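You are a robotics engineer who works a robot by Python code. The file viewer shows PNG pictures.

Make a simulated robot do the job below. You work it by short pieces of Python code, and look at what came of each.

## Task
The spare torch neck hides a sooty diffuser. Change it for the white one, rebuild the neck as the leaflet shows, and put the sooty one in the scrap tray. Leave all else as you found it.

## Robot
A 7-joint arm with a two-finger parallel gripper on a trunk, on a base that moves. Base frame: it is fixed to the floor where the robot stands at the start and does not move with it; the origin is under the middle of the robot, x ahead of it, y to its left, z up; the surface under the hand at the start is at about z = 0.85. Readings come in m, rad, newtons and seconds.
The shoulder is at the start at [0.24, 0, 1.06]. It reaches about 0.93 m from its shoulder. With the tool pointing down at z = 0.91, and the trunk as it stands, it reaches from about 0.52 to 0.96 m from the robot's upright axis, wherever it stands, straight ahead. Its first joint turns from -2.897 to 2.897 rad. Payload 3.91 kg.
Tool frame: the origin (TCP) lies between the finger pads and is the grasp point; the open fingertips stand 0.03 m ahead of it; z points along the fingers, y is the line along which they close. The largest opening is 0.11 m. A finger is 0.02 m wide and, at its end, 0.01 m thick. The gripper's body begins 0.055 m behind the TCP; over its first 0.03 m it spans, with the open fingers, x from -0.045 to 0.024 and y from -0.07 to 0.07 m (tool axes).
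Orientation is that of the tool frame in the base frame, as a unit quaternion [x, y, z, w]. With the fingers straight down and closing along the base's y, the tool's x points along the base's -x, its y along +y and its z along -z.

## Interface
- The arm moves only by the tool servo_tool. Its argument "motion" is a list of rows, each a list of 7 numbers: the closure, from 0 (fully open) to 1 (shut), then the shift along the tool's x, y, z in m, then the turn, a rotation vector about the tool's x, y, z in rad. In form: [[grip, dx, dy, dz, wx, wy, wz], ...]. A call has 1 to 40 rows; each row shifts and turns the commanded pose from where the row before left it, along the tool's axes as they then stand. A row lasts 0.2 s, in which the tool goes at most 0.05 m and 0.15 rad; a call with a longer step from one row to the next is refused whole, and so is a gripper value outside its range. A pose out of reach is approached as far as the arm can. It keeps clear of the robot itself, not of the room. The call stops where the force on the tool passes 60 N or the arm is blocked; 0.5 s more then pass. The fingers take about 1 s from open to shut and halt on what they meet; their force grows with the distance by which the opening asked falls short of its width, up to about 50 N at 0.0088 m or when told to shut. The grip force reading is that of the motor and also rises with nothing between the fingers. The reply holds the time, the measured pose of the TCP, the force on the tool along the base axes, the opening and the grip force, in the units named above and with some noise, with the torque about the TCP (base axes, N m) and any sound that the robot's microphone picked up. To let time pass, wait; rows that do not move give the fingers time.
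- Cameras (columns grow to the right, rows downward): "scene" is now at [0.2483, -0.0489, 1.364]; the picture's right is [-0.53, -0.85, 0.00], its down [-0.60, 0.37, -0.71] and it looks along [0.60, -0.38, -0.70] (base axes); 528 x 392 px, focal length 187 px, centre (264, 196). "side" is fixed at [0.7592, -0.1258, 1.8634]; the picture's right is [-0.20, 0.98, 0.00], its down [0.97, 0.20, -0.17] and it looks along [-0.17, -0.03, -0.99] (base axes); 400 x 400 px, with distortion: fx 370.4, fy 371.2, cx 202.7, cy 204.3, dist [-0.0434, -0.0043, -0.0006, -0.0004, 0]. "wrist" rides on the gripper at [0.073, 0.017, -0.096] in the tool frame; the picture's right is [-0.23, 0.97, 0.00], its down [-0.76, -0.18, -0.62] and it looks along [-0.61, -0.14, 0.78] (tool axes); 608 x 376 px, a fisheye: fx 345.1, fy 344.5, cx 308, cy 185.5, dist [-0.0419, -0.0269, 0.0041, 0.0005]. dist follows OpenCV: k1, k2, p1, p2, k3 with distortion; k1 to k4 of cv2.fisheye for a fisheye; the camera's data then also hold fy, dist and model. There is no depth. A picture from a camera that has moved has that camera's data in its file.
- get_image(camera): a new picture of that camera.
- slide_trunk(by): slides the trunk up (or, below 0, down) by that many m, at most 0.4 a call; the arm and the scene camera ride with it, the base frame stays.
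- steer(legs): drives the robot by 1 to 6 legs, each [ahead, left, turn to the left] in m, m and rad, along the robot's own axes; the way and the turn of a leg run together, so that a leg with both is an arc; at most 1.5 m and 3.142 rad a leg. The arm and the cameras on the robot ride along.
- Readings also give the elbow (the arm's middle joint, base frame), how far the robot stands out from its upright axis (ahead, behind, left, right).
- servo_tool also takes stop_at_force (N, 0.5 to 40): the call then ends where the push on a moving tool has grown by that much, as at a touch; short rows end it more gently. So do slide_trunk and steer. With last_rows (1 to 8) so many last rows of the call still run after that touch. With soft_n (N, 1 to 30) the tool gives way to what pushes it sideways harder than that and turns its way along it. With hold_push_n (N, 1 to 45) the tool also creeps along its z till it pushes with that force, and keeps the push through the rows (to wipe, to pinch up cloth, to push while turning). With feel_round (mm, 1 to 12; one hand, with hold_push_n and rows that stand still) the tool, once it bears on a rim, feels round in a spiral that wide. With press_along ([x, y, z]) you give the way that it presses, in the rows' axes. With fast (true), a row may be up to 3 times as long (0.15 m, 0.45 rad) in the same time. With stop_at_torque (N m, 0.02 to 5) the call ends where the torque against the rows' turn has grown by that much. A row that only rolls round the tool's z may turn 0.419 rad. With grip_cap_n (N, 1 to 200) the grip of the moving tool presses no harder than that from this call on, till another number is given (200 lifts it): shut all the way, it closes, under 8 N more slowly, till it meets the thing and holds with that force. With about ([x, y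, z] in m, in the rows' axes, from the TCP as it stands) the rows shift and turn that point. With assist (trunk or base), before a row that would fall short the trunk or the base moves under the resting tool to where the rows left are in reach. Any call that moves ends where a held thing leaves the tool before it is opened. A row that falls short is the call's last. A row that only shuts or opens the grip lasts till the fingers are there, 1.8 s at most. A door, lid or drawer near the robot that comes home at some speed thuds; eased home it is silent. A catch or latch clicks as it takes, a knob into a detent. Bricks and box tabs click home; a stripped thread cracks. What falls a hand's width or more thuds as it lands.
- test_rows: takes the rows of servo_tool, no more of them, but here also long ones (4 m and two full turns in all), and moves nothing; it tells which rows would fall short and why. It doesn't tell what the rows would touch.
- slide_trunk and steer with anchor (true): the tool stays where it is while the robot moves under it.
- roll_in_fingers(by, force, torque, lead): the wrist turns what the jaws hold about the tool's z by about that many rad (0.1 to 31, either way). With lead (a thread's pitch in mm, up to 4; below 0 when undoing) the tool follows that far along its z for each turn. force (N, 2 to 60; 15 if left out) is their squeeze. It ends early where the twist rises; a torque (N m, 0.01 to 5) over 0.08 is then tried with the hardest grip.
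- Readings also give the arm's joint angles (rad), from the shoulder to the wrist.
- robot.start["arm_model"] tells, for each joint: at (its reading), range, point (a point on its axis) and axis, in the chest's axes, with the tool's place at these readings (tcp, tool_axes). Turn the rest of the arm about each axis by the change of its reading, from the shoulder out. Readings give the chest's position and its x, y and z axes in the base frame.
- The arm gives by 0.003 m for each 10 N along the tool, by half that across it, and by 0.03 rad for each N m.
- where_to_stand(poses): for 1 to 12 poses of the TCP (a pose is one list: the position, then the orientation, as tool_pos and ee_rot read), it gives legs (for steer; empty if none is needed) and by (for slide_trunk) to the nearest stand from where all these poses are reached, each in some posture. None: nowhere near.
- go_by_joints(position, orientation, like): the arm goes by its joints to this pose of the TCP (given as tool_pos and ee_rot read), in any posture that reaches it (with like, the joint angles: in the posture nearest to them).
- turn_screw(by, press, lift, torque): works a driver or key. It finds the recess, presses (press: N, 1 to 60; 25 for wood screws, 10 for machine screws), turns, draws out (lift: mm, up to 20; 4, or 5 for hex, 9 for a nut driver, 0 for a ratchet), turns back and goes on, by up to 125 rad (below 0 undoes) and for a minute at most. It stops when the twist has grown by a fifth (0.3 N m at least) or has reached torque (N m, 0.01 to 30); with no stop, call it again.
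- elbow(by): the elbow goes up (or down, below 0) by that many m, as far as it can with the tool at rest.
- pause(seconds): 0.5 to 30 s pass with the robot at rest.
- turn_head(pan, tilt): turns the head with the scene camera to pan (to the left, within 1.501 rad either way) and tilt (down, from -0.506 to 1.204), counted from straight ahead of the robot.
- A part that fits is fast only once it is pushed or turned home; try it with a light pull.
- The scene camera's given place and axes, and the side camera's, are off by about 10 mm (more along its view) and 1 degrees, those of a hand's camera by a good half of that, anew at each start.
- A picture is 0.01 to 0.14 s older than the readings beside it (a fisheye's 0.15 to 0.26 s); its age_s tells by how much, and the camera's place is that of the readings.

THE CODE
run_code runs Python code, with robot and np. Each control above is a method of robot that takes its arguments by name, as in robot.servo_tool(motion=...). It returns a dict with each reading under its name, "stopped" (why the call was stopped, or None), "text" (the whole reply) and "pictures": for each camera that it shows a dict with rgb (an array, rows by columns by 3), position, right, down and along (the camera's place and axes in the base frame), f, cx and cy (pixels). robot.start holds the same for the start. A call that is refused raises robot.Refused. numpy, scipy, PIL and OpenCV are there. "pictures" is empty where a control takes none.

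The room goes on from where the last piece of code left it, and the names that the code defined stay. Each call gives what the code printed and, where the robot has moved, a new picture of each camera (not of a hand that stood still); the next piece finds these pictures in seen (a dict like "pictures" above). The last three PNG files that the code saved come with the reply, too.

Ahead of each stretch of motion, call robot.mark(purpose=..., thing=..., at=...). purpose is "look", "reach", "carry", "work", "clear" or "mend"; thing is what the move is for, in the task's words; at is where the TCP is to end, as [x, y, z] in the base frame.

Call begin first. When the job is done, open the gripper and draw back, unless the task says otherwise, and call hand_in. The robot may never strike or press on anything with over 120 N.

Request:
begin()

```text
The code runs in /workdir/runs/start0.
t: 0.0
tool_pos: [0.4756, -0.2878, 1.2261]
ee_rot: [0.0, 1.0, 0.0, -0.001]
wrist_force: [0.3, 0.0, -0.5]
wrist_torque: [-0.01, 0.0, -0.02]
finger_gap: 0.1098
grip_force: 0.0
joint angles: [-0.171, 2.093, 0.953, 1.716, 0.895, 2.011, 1.272]
elbow: [0.5435, 0.0205, 1.2581]
trunk travel left (down, up): [-0.575, 0.107]
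robot x, y, heading: [-0.0031, -0.0013, -0.004]
stands out: [0.616, 0.34, 0.34, 0.357]
chest position: [0.1397, 0.0004, 1.0602]
chest axes: [[1.0, 0.0, 0.0], [0.0, 1.0, 0.0], [0.0, 0.0, 1.0]]
head pan, tilt: [-0.559, 0.778]
at 0 s; pictures: scene, wrist, side
```

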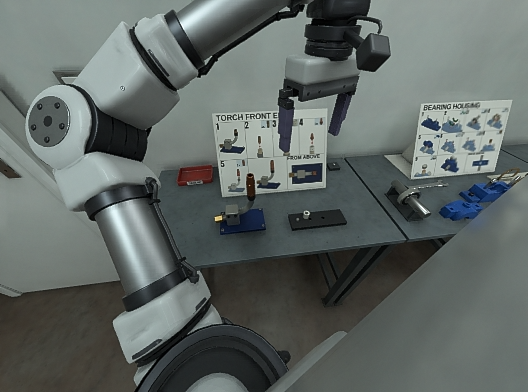

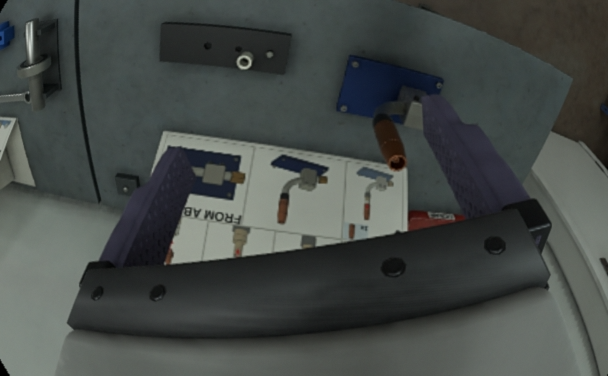

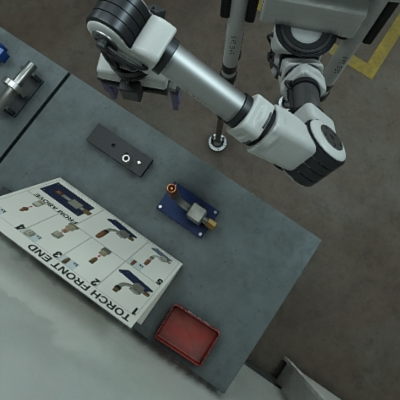

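```python
from PIL import Image
import cv2
print(robot.start.keys())
print(robot.start['arm_model'])
P=robot.start['pictures']
for k,v in P.items():
    print(k,{a:(b if a!='rgb' else b.shape) for a,b in v.items()})
def up(img,box,s,name):
    x0,y0,x1,y1=box
    im=Image.fromarray(img[y0:y1,x0:x1]).resize((int((x1-x0)*s),int((y1-y0)*s)),Image.BICUBIC)
    im.save(name)
up(P['scene']['rgb'],(170,100,370,250),6,'a.png')
up(P['side']['rgb'],(0,110,240,380),5,'b.png')
up(P['wrist']['rgb'],(140,0,480,270),4,'c.png')
```

```text
dict_keys(['stopped', 'text', 't', 'tool_pos', 'ee_rot', 'wrist_force', 'wrist_torque', 'finger_gap', 'grip_force', 'joint angles', 'elbow', 'trunk travel left (down, up)', 'robot x, y, heading', 'stands out', 'chest position', 'chest axes', 'head pan, tilt', 'pictures', 'arm_model'])
{'at': [-0.17139, 2.093, 0.95208, 1.71514, 0.895, 2.00992, 1.27147], 'range': [[-2.86234, 2.86234], [-1.15192, 2.16421], [-2.56563, 2.56563], [0.03491, 2.56563], [-2.86234, 2.86234], [-2.00713, 2.00713], [-3.00197, 3.00197]], 'point': [[0.1, 0.0, 0.1], [0.1, 0.0, 0.0], [0.1922, 0.016, 0.0539], [0.4023, 0.0232, 0.1973], [0.4006, -0.0756, 0.2663], [0.3351, -0.2872, 0.3705], [0.3351, -0.2872, 0.3005]], 'axis': [[0.0, 0.0, -1.0], [0.1706, -0.9853, 0.0], [0.854, 0.1478, 0.4988], [0.4993, -0.5021, -0.7061], [-0.2674, -0.8645, 0.4257], [0.9553, -0.2955, -0.0001], [-0.0003, -0.0005, -1.0]], 'slides': [False, False, False, False, False, False, False], 'tcp': [0.3351, -0.2873, 0.1655], 'tool_axes': [[-1.0, 0.0007, 0.0003], [0.0007, 1.0, -0.0005], [-0.0003, -0.0005, -1.0]]}
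scene {'position': array([ 0.2483, -0.0489,  1.364 ]), 'right': array([-0.5298, -0.8481,  0.    ]), 'down': array([-0.5959,  0.3722, -0.7116]), 'along': array([ 0.6035, -0.377 , -0.7026]), 'f': 187.2, 'cx': 264.0, 'cy': 196.0, 'age_s': 0.037, 'rgb': (392, 528, 3)}
wrist {'position': array([ 0.4019, -0.2698,  1.3207]), 'right': array([ 0.2281,  0.9737, -0.001 ]), 'down': array([ 0.7617, -0.1778,  0.6232]), 'along': array([ 0.6066, -0.1429, -0.7821]), 'f': 345.1, 'cx': 308.0, 'cy': 185.5, 'fy': 344.5, 'dist': array([-0.0419, -0.0269,  0.0041,  0.0005]), 'model': 'fisheye', 'age_s': 0.204, 'rgb': (376, 608, 3)}
side {'position': array([ 0.7592, -0.1258,  1.8634]), 'right': array([-0.2007,  0.9796,  0.    ]), 'down': array([ 0.9651,  0.1978, -0.1716]), 'along': array([-0.1681, -0.0344, -0.9852]), 'f': 370.4, 'cx': 202.7, 'cy': 204.3, 'fy': 371.2, 'dist': array([-0.0434, -0.0043, -0.0006, -0.0004,  0.    ]), 'model': 'radial', 'age_s': 0.044, 'rgb': (400, 400, 3)}
at 0 s; pictures: a.png, b.png, c.png
```

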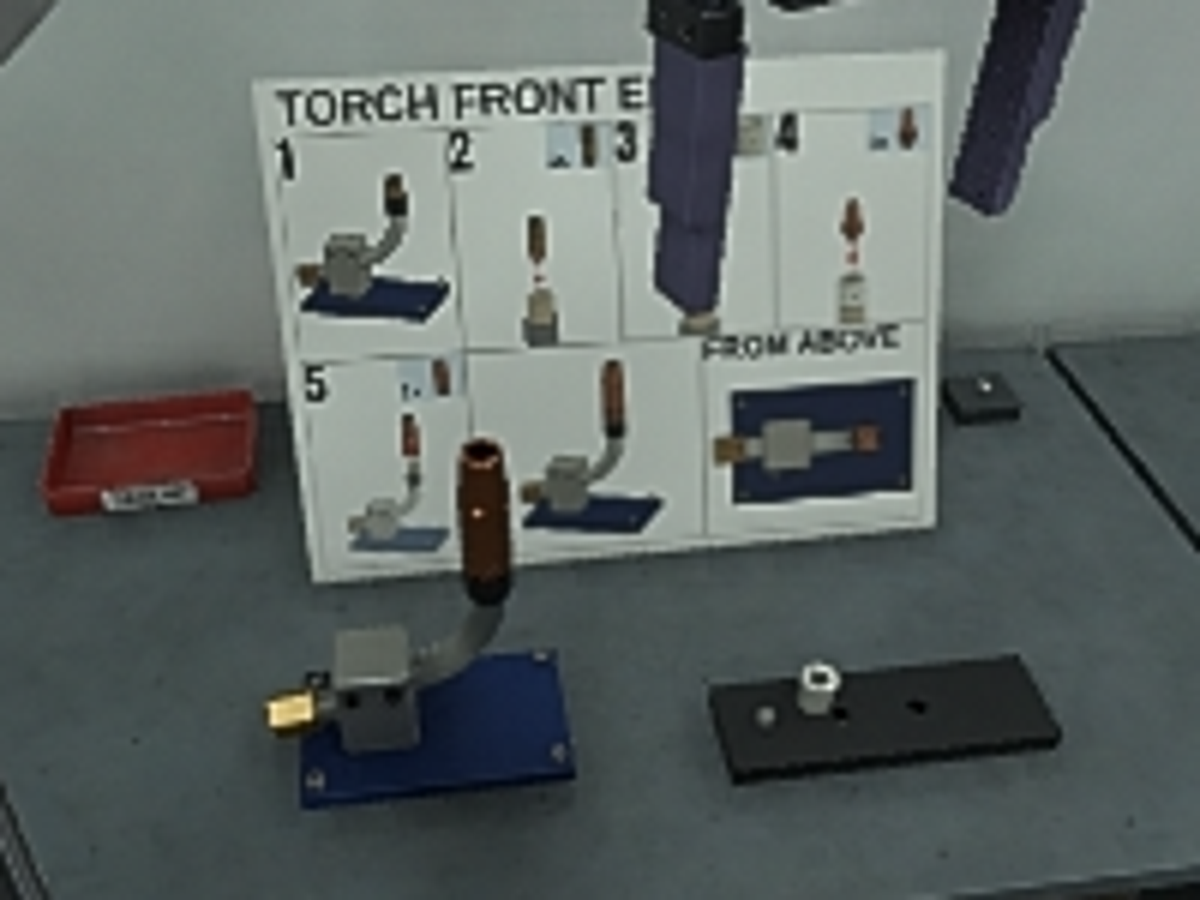

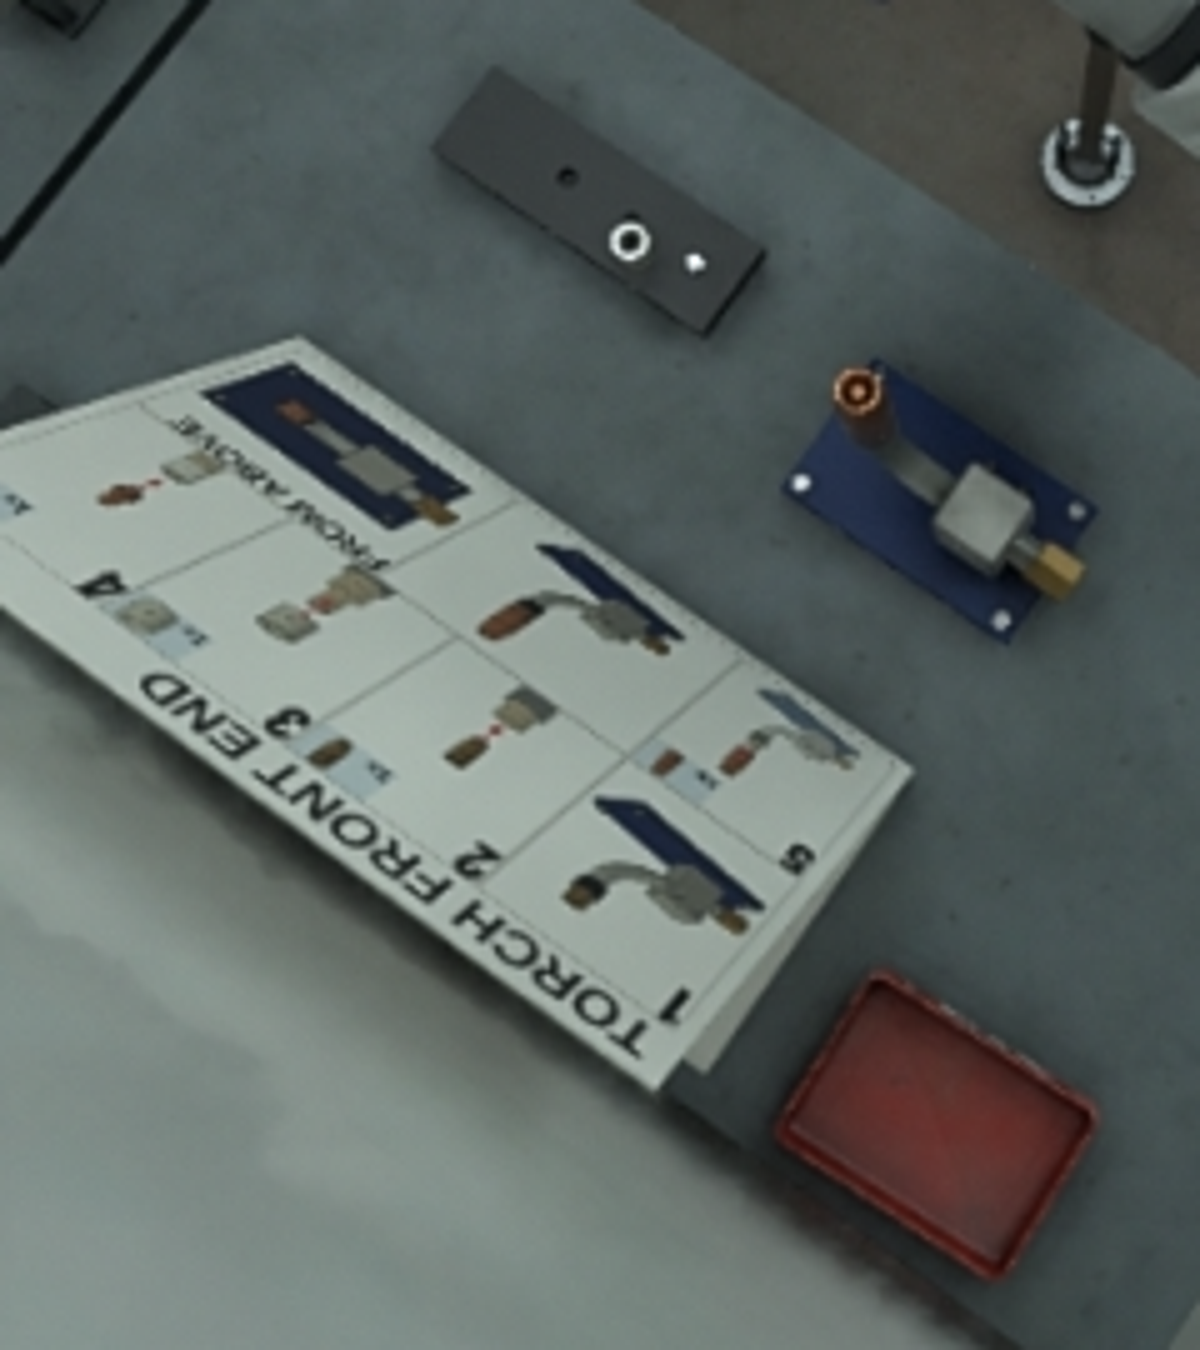

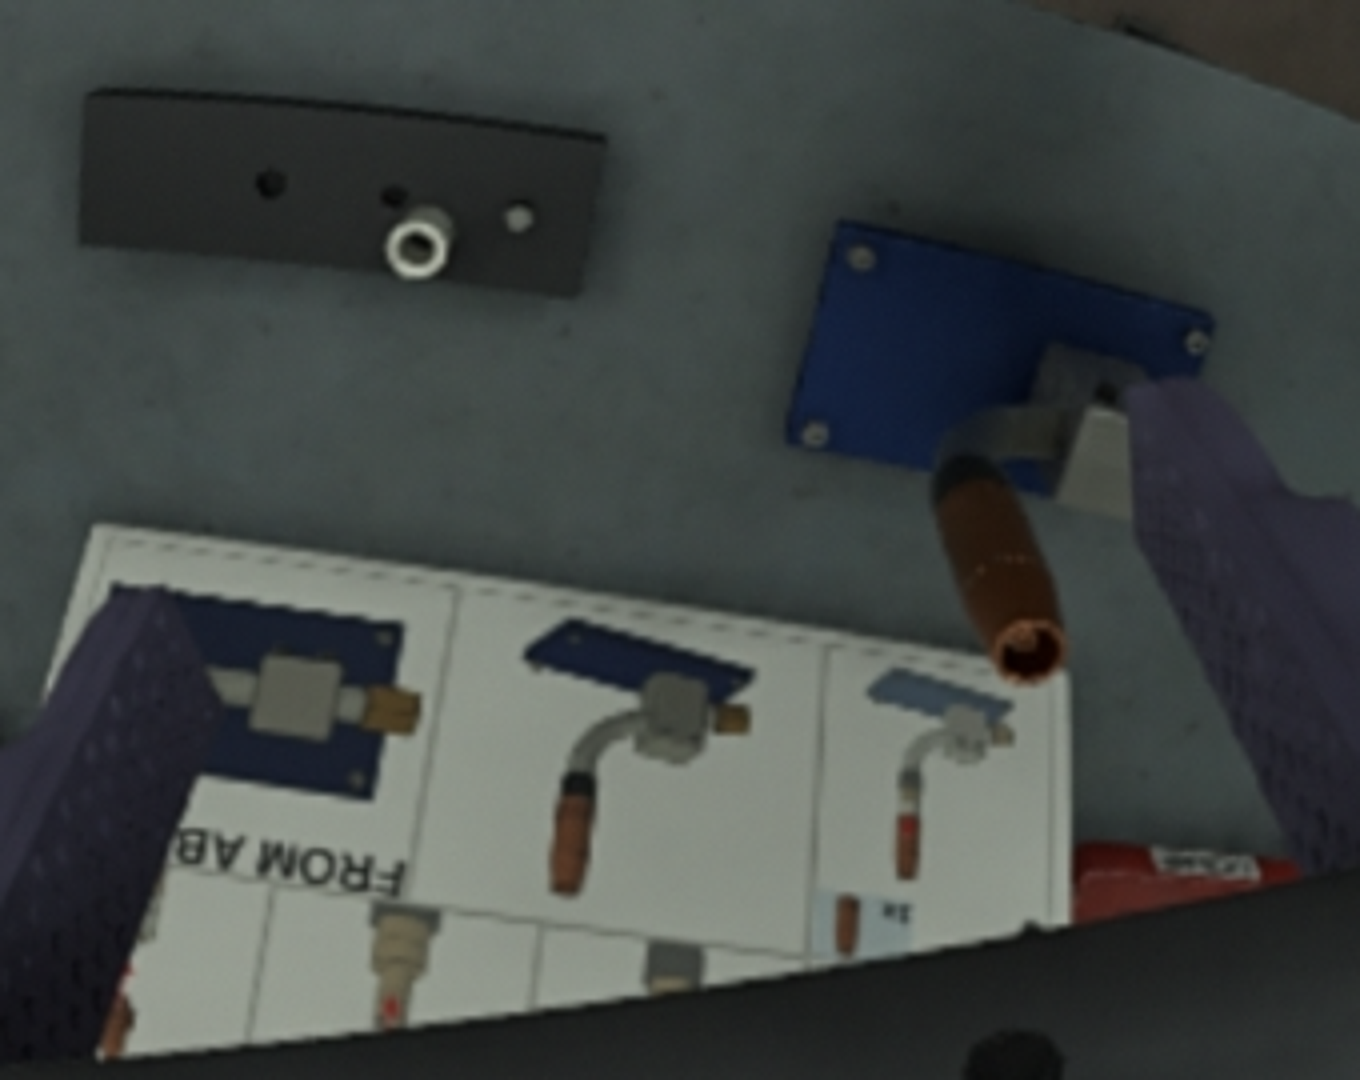

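```python
from scipy.spatial.transform import Rotation as Rot
def grab(cam,n=8):
    ims=[];
    for i in range(n):
        r=robot.get_image(camera=cam); p=r['pictures'][cam]; ims.append(p['rgb'].astype(np.float32))
    q=dict(p); q['avg']=np.mean(ims,0); q['rgb']=np.clip(q['avg']+.5,0,255).astype(np.uint8); q['name']=cam
    return q
def ray(c,u,v):
    fx=c['f']; fy=c.get('fy',fx)
    K=np.array([[fx,0,c['cx']],[0,fy,c['cy']],[0,0,1.]])
    pt=np.array([[[u,v]]],float)
    m=c.get('model')
    if m=='fisheye': x,y=cv2.fisheye.undistortPoints(pt,K,np.array(c['dist'],float))[0,0]
    elif m=='radial': x,y=cv2.undistortPoints(pt,K,np.array(c['dist'],float))[0,0]
    else: x,y=(u-c['cx'])/fx,(v-c['cy'])/fy
    d=x*np.array(c['right'])+y*np.array(c['down'])+np.array(c['along'])
    return np.array(c['position']),d/np.linalg.norm(d)
def proj(c,X):
    X=np.atleast_2d(np.array(X,float))-np.array(c['position'])
    Y=np.stack([X@np.array(c['right']),X@np.array(c['down']),X@np.array(c['along'])],1)
    fx=c['f']; fy=c.get('fy',fx); m=c.get('model')
    x=Y[:,0]/Y[:,2]; y=Y[:,1]/Y[:,2]
    if m=='fisheye':
        k=c['dist']; rr=np.hypot(Y[:,0],Y[:,1])+1e-12; th=np.arctan2(rr,Y[:,2])
        td=th*(1+k[0]*th**2+k[1]*th**4+k[2]*th**6+k[3]*th**8); x=Y[:,0]/rr*td; y=Y[:,1]/rr*td
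    elif m=='radial':
        k1,k2,p1,p2,k3=c['dist']; r2=x*x+y*y; s=1+k1*r2+k2*r2**2+k3*r2**3
        x,y=x*s+2*p1*x*y+p2*(r2+2*x*x), y*s+p1*(r2+2*y*y)+2*p2*x*y
    return np.stack([fx*x+c['cx'],fy*y+c['cy']],1)
def onz(c,u,v,z):
    o,d=ray(c,u,v); return o+d*(z-o[2])/d[2]
def tri(obs):
    A=np.zeros((3,3)); b=np.zeros(3); rs=[]
    for c,u,v in obs:
        o,d=ray(c,u,v); M=np.eye(3)-np.outer(d,d); A+=M; b+=M@o; rs.append((o,M))
    X=np.linalg.solve(A,b); return X,[float(np.linalg.norm(M@(X-o))) for o,M in rs]
def show(c,box,s,name,gain=1.0,gamma=1.0,grid=10):
    from PIL import ImageDraw
    img=c['avg'] if 'avg' in c else c['rgb'].astype(np.float32)
    x0,y0,x1,y1=box
    a=np.clip(img[y0:y1,x0:x1]*gain/255,0,1)**gamma*255
    a=cv2.resize(a.astype(np.float32),None,fx=s,fy=s,interpolation=cv2.INTER_CUBIC)
    im=Image.fromarray(np.clip(a,0,255).astype(np.uint8)); d=ImageDraw.Draw(im)
    if grid:
        for x in range(-(-x0//grid)*grid,x1,grid):
            X=(x-x0+.5)*s; d.line([(X,0),(X,8)],fill=(255,255,0)); d.text((X+2,8),str(x),fill=(255,255,0))
        for y in range(-(-y0//grid)*grid,y1,grid):
            Y=(y-y0+.5)*s; d.line([(0,Y),(8,Y)],fill=(255,255,0)); d.text((10,Y-5),str(y),fill=(255,255,0))
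    im.save(name); return im
S0=grab('scene',12); D0=grab('side',12); W0=grab('wrist',12)
def rect(c,quad,size,name):
    H=cv2.getPerspectiveTransform(np.float32(quad),np.float32([[0,0],[size[0],0],size,[0,size[1]]]))
    a=cv2.warpPerspective(c['avg'],H,size,flags=cv2.INTER_CUBIC)
    Image.fromarray(np.clip(a*1.3,0,255).astype(np.uint8)).save(name)
rect(S0,[[211.7,112.7],[327.5,107.5],[326,187.5],[221.7,196.7]],(1400,1000),'a.png')
rect(D0,[[131,328],[-30,208],[59.5,177],[182.5,263.5]],(1400,1000),'b.png')
show(W0,(150,10,450,180),4.5,'c.png',gain=1.6,gamma=.8)
```

```text
at 0 s; pictures: a.png, b.png, c.png
```

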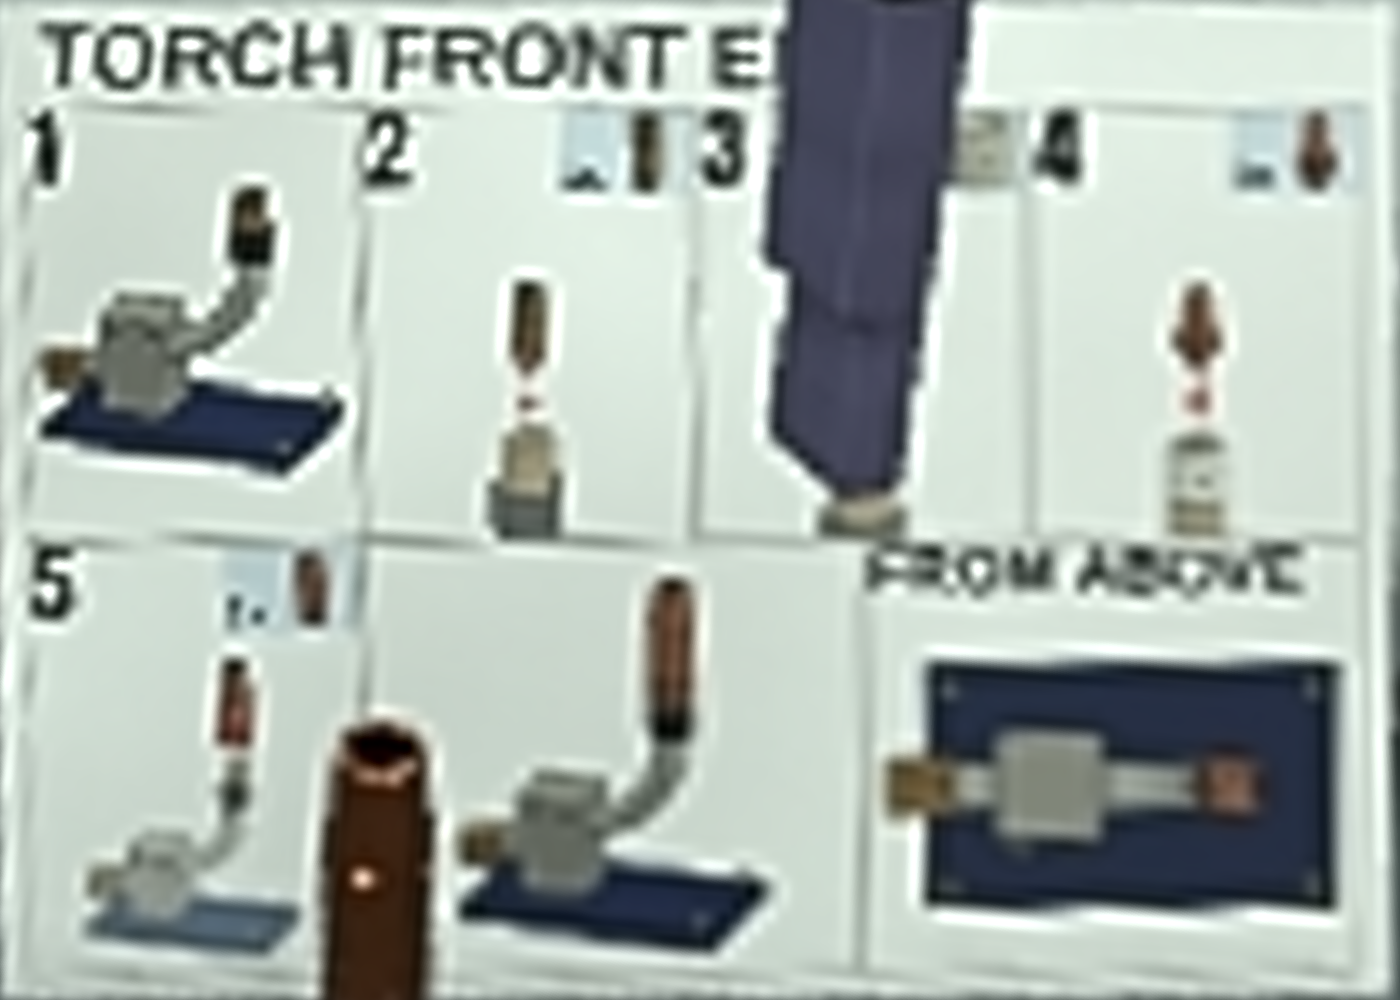

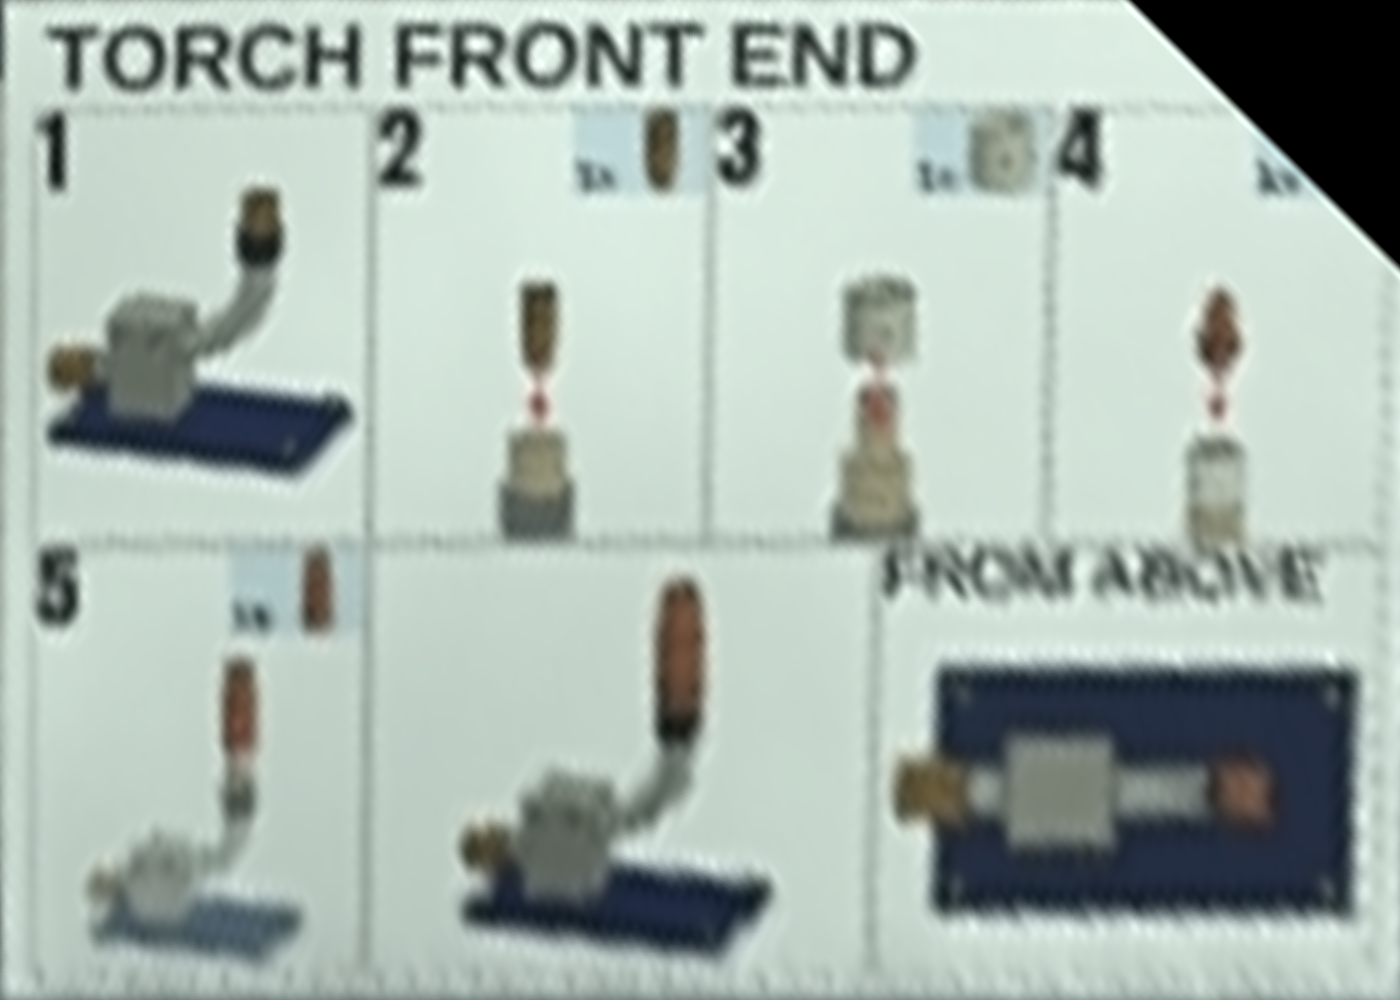

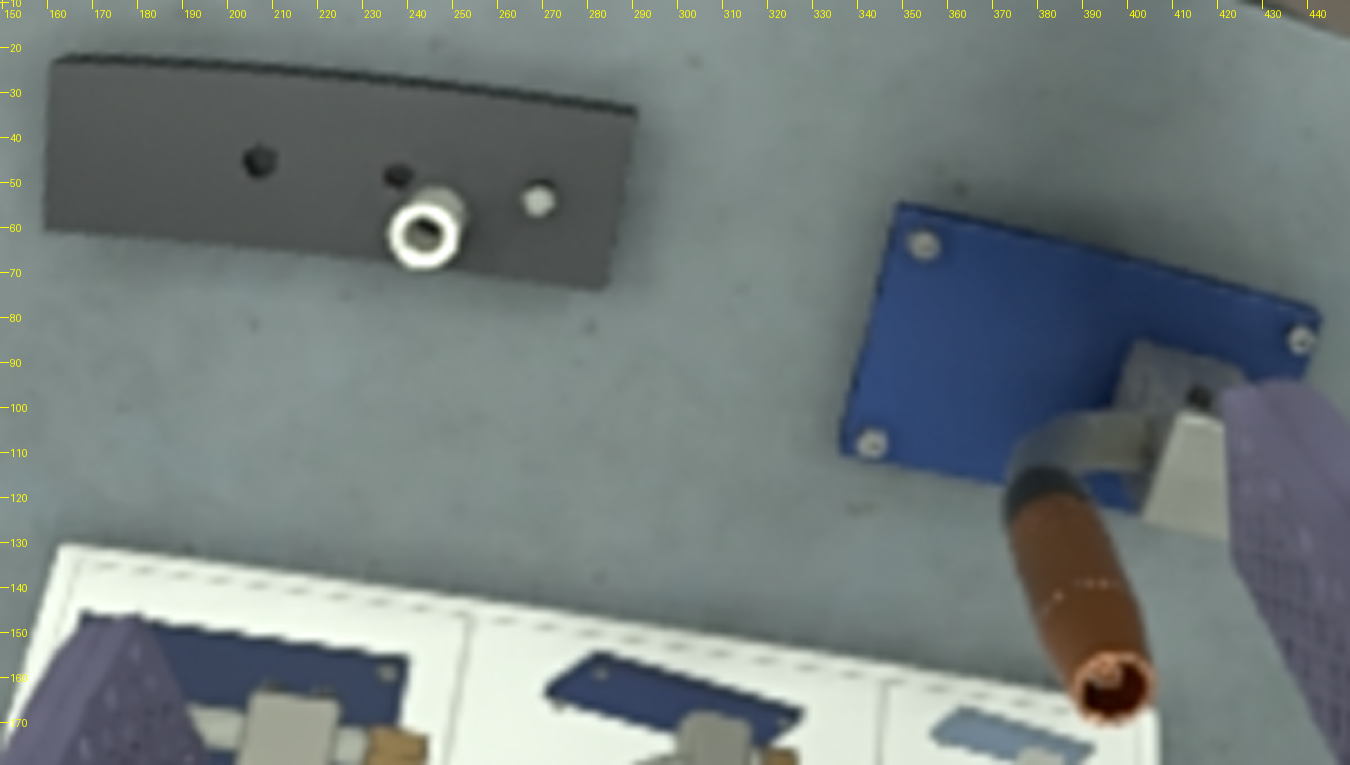

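```python
show(S0,(205,165,355,240),9,'a.png',gain=1.6,gamma=.8)
show(D0,(80,115,230,245),9,'b.png',gain=1.4,gamma=.8)
show(S0,(170,150,230,200),14,'c.png',gain=1.6,gamma=.8)
```

```text
at 0 s; pictures: a.png, b.png, c.png
```

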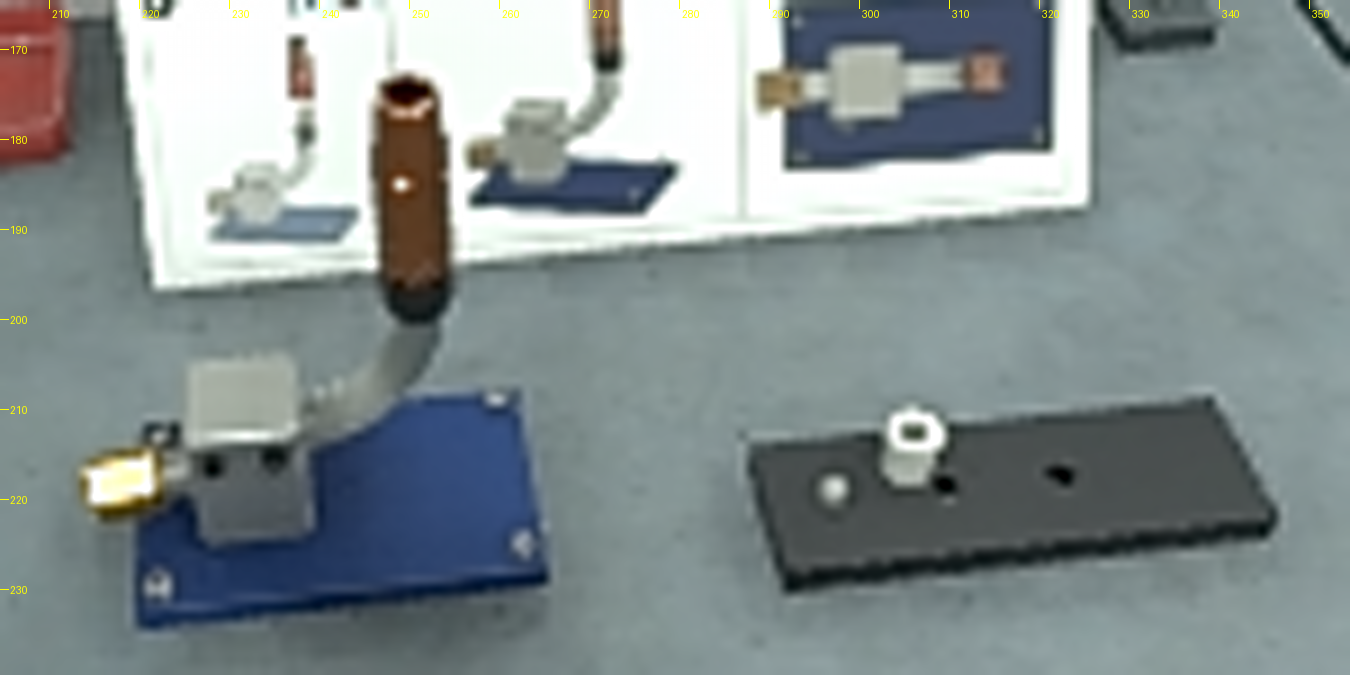

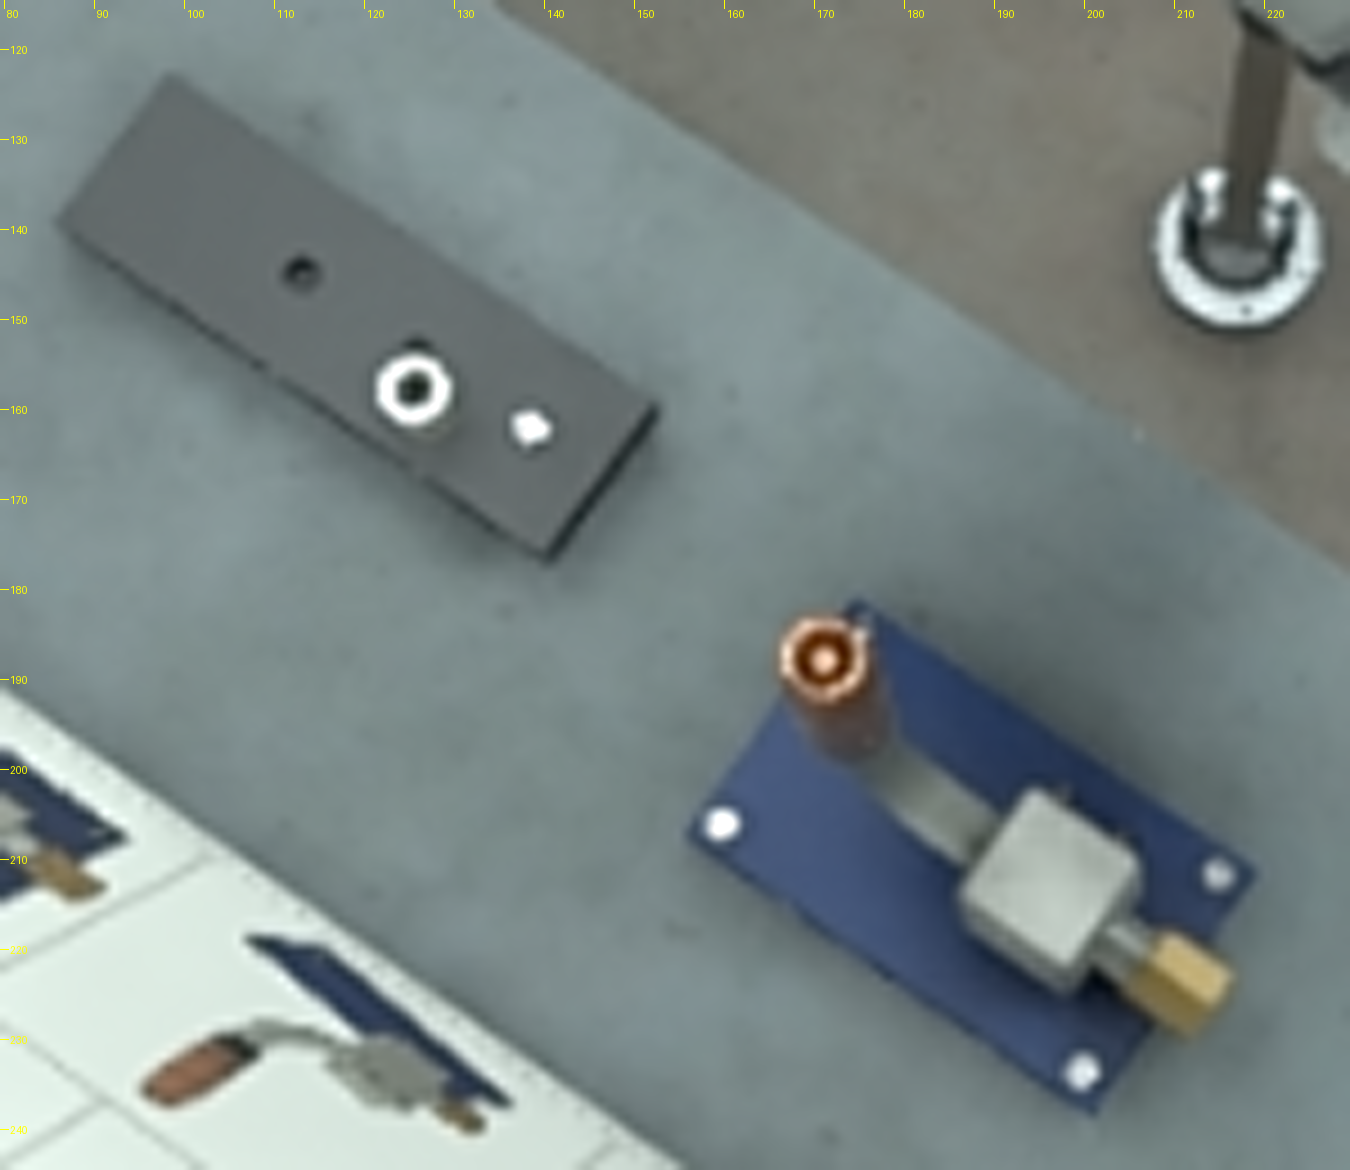

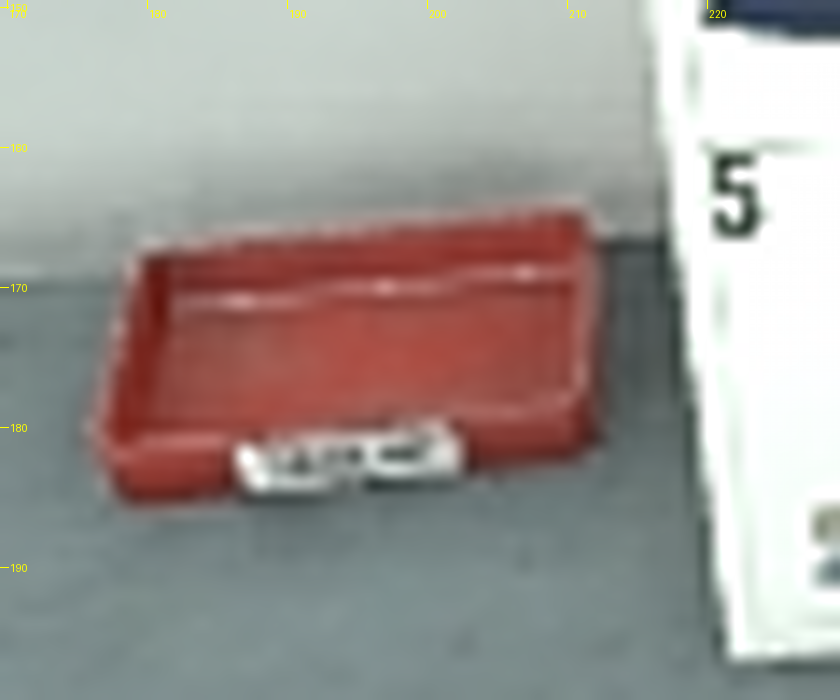

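```python
from scipy.optimize import least_squares
def px(box,s,X,Y): return (box[0]+X/s-.5, box[1]+Y/s-.5)
W0['name']='wrist';S0['name']='scene';D0['name']='side'
OBS=[]
def add(c,box,s,d,sig=0.4):
    for k,(X,Y) in d.items(): OBS.append((c,k,np.array(px(box,s,X,Y)),sig))
add(W0,(150,10),4.5,dict(kNR=(52,63),kNL=(636,116),kFL=(607,290),kFR=(44,230),hA=(260,161),hB=(398,176),peg=(538,201),wd=(424,235),sNR=(923,244),sFR=(872,443),sNL=(1301,340),noz=(1112,686),lBR=(60,545)))
add(S0,(205,165),9,dict(kFL=(748,443),kFR=(1213,398),kNR=(1277,513),kNL=(786,574),hA=(1061,474),hB=(944,485),peg=(834,487),wd=(914,431),sNL=(158,583),sNR=(522,543),sFR=(496,398),sFL=(160,432),noz=(407,93),lBR=(1091,207),lBL=(153,291)))
add(D0,(80,115),9,dict(kNR=(170,72),kNL=(655,402),kFL=(546,552),kFR=(55,220),hA=(301,273),peg=(530,427),wd=(414,388),sFR=(722,823),sFL=(1081,1072),sNL=(1218,874),noz=(824,658)))
add(D0,(0,110),5,dict(lBR=(300,336),lBL=(914,770),tNR=(876,966),tNL=(1102,1115),tFL=(996,1282),tFR=(772,1135)),0.8)
add(S0,(170,150),14,dict(tNR=(598,395),tNL=(92,437),tFL=(138,246),tFR=(592,202)),0.8)
CORR={k:np.zeros(6) for k in ['wrist','scene','side']}
def fix(c,corr=None):
    p=(corr or CORR)[c['name']]
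    R=np.stack([c['right'],c['down'],c['along']],1)
    u,_,vt=np.linalg.svd(R); R=u@vt
    R2=R@Rot.from_rotvec(p[3:6]).as_matrix()
    q=dict(c); q['position']=np.array(c['position'])+R@p[:3]; q['right'],q['down'],q['along']=R2.T
    return q
PTS={}; KNOWN=[]; LEVEL=[['kNR','kNL','kFL','kFR','hA','hB'],['sNR','sFR','sNL','sFL'],['lBR','lBL'],['tNR','tNL','tFL','tFR']]
EXTRA=[]
def ba(verbose=True):
    names=sorted({o[1] for o in OBS})
    for n in names:
        if n not in PTS:
            ob=[(fix(o[0]),*o[2]) for o in OBS if o[1]==n]
            PTS[n]=tri(ob)[0]
    cams=['wrist','scene','side']
    x0=np.concatenate([CORR[k] for k in cams]+[PTS[n] for n in names])
    sg={'wrist':[.0035]*3+[.006]*3,'scene':[.007,.007,.012]+[.01]*3,'side':[.007,.007,.012]+[.01]*3}
    def unpack(x): return {k:x[6*i:6*i+6] for i,k in enumerate(cams)},{n:x[18+3*i:21+3*i] for i,n in enumerate(names)}
    def res(x,split=False):
        co,pt=unpack(x); r=[]; cache={}
        for c,n,uv,s in OBS:
            if id(c) not in cache: cache[id(c)]=fix(c,co)
            r+=list((proj(cache[id(c)],pt[n])[0]-uv)/s)
        if split: return np.array(r).reshape(-1,2)
        for c,X,uv,s in KNOWN:
            r+=list((proj(fix(c,co),X)[0]-uv)/s)
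        for k in cams: r+=list(co[k]/sg[k])
        for L in LEVEL:
            z=np.array([pt[n][2] for n in L]); r+=list((z-z.mean())/.0003)
        for f in EXTRA: r+=list(f(pt,co))
        return np.array(r)
    s=least_squares(res,x0,loss='soft_l1',x_scale=.001)
    co,pt=unpack(s.x); CORR.update(co); PTS.update(pt)
    cov=np.linalg.pinv(s.jac.T@s.jac); sd=np.sqrt(np.diag(cov))
    if verbose:
        print('cost',s.cost,len(s.fun))
        for i,k in enumerate(cams): print(k,np.round(co[k],4),np.round(sd[6*i:6*i+6],4))
        for i,n in enumerate(names): print(n,np.round(pt[n],4),np.round(sd[18+3*i:21+3*i],4))
        rr=res(s.x,True)
        print('big',[(o[0]['name'],o[1],np.round(r*o[3],1)) for o,r in zip(OBS,rr) if np.abs(r).max()>2])
np.set_printoptions(suppress=True,linewidth=160)
ba()
show(S0,(270,70,360,160),11,'a.png',gain=1.6,gamma=.8)
show(D0,(85,60,205,125),11,'b.png',gain=1.6,gamma=.8)
show(W0,(60,60,580,300),2.6,'c.png',gain=1.6,gamma=.8,grid=20)
```

```text
cost 7.021706447878963 132
wrist [ 0.0002  0.001  -0.0003  0.0012 -0.0001 -0.001 ] [0.0032 0.0034 0.0033 0.0054 0.0051 0.0049]
scene [ 0.0013  0.0044 -0.0036 -0.0009 -0.0023 -0.0087] [0.0041 0.0053 0.0051 0.0071 0.0058 0.0054]
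side [-0.0012  0.0013  0.005  -0.0152  0.0035  0.0136] [0.0048 0.0064 0.0116 0.0078 0.0054 0.006 ]
hA [ 0.4847 -0.4355  0.856 ] [0.0045 0.0057 0.0102]
hB [ 0.5034 -0.3942  0.856 ] [0.0046 0.0051 0.0102]
kFL [ 0.5581 -0.3412  0.856 ] [0.005  0.0045 0.0102]
kFR [ 0.4818 -0.5159  0.856 ] [0.0046 0.007  0.0102]
kNL [ 0.5039 -0.318   0.8559] [0.0045 0.0043 0.0102]
kNR [ 0.4279 -0.4916  0.856 ] [0.0044 0.0065 0.0102]
lBL [ 0.7712 -0.1791  0.8445] [0.0083 0.0045 0.0107]
lBR [ 0.6006 -0.5683  0.8445] [0.0058 0.0081 0.0107]
noz [ 0.6087 -0.2271  1.0431] [0.0048 0.0035 0.0063]
peg [ 0.5215 -0.353   0.863 ] [0.0046 0.0046 0.0101]
sFL [ 0.6839 -0.1483  0.8572] [0.0066 0.0044 0.0099]
sFR [ 0.6301 -0.2698  0.8572] [0.0058 0.0041 0.0099]
sNL [ 0.6177 -0.1193  0.8573] [0.0057 0.0045 0.0099]
sNR [ 0.5639 -0.2411  0.8572] [0.005  0.0039 0.0099]
tFL [ 1.0166 -0.0866  0.8698] [0.0129 0.0058 0.011 ]
tFR [ 0.9667 -0.2146  0.8698] [0.0118 0.0051 0.011 ]
tNL [ 0.9255 -0.0494  0.8698] [0.0111 0.006  0.011 ]
tNR [ 0.8731 -0.1792  0.8698] [0.01  0.005 0.011]
wd [ 0.5193 -0.3869  0.8767] [0.0046 0.005  0.0098]
big []
at 0 s; pictures: a.png, b.png, c.png
```

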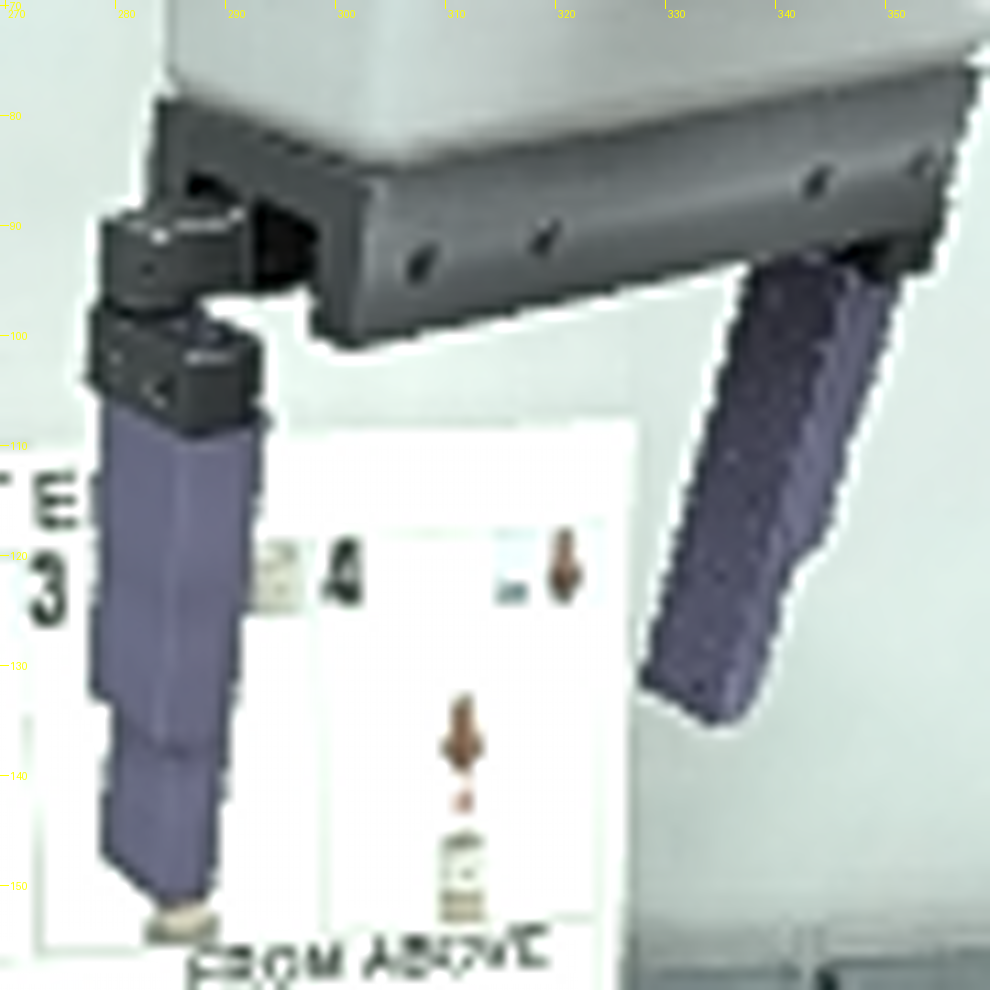

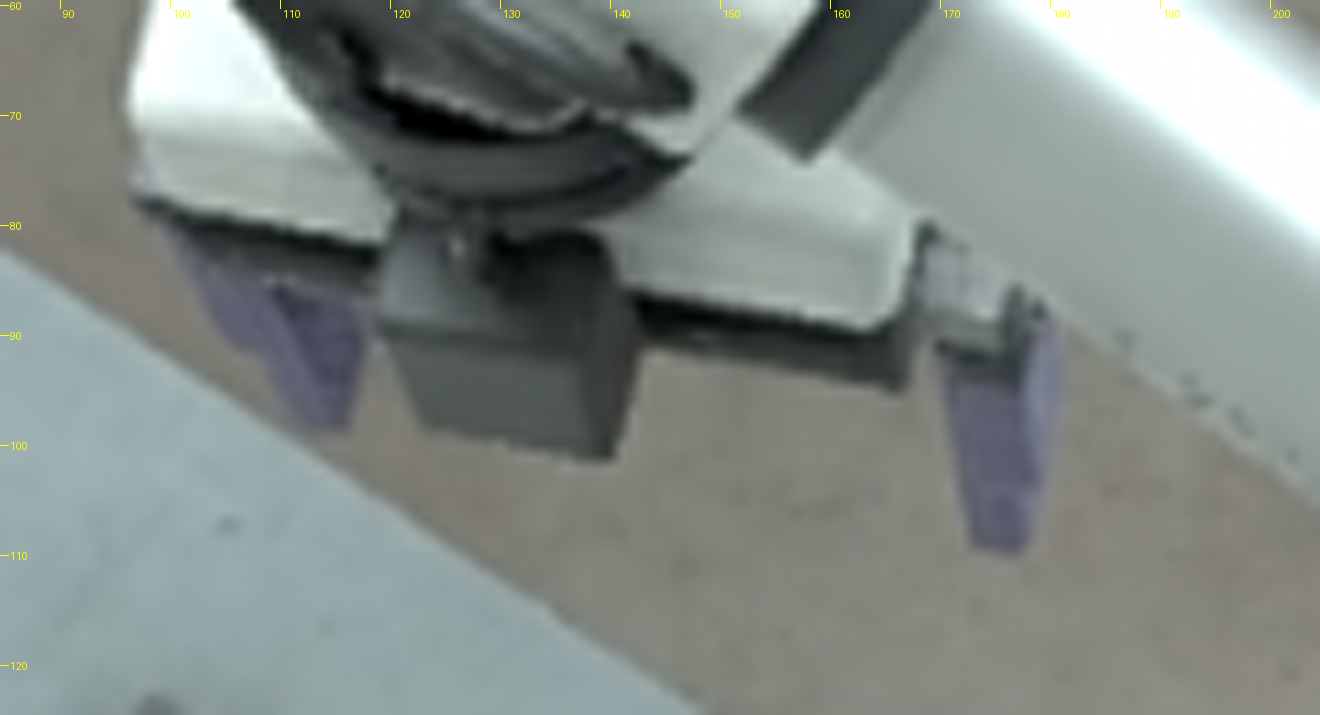

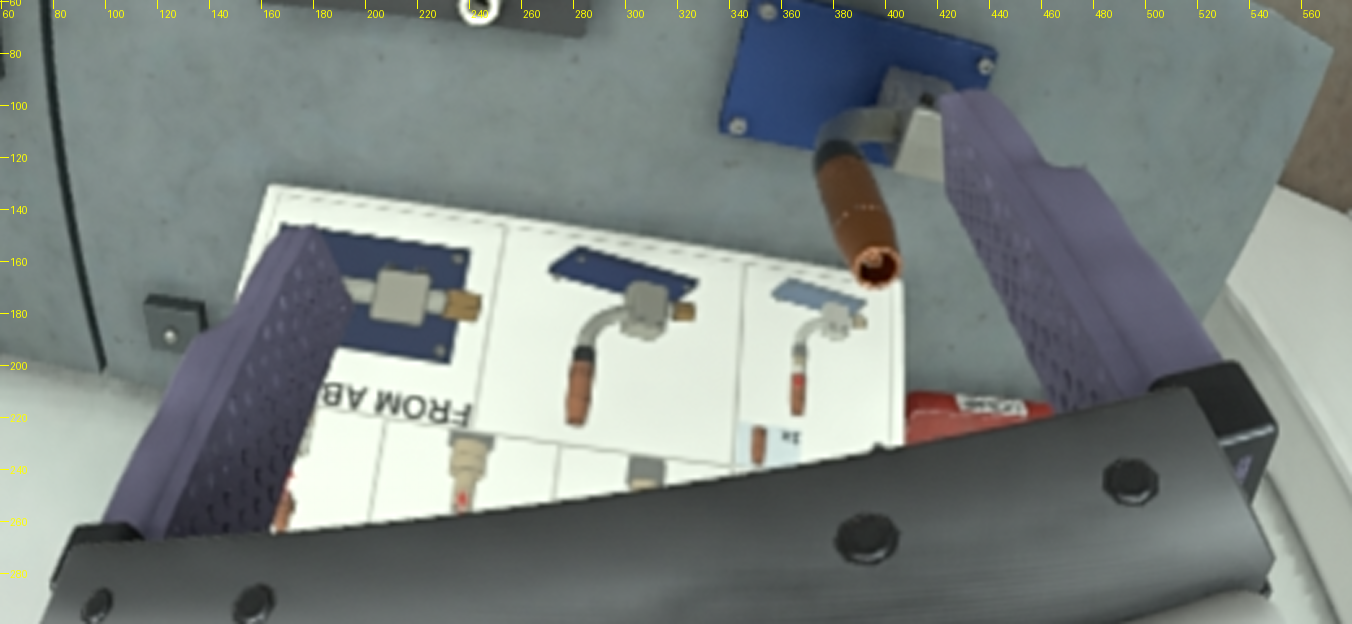

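```python
st=robot.start
def pose(r): return np.array(r['tool_pos'],float),Rot.from_quat(r['ee_rot']).as_matrix()
p0,R0=pose(st)
W0['tp']=p0;W0['tR']=R0
for sy in (1,-1):
  for x,y in ((.01,.055),(-.01,.055),(.01,.065),(-.01,.065)):
    X=p0+R0@np.array([x,sy*y,.03])
    a=(proj(fix(W0),X)[0]+.5-[60,60])*2.6; b=(proj(fix(S0),X)[0]+.5-[270,70])*11; c=(proj(fix(D0),X)[0]+.5-[85,60])*11
    print(sy,x,y,np.round(a),np.round(b),np.round(c))
show(W0,(400,80,480,160),12,'a.png',gain=1.8,gamma=.8)
show(W0,(140,130,220,210),12,'b.png',gain=1.8,gamma=.8)
```

```text
1 0.01 0.055 [966.  97.] [202. 862.] [1012.  425.]
1 -0.01 0.055 [971. 202.] [128. 807.] [989. 533.]
1 0.01 0.065 [1022.   88.] [150. 879.] [1069.  436.]
1 -0.01 0.065 [1024.  193.] [ 77. 823.] [1046.  543.]
-1 0.01 0.055 [319. 229.] [704. 694.] [394. 316.]
-1 -0.01 0.055 [363. 317.] [621. 651.] [368. 422.]
-1 0.01 0.065 [273. 241.] [744. 681.] [338. 307.]
-1 -0.01 0.065 [318. 327.] [661. 639.] [312. 413.]
at 0 s; pictures: a.png, b.png
```

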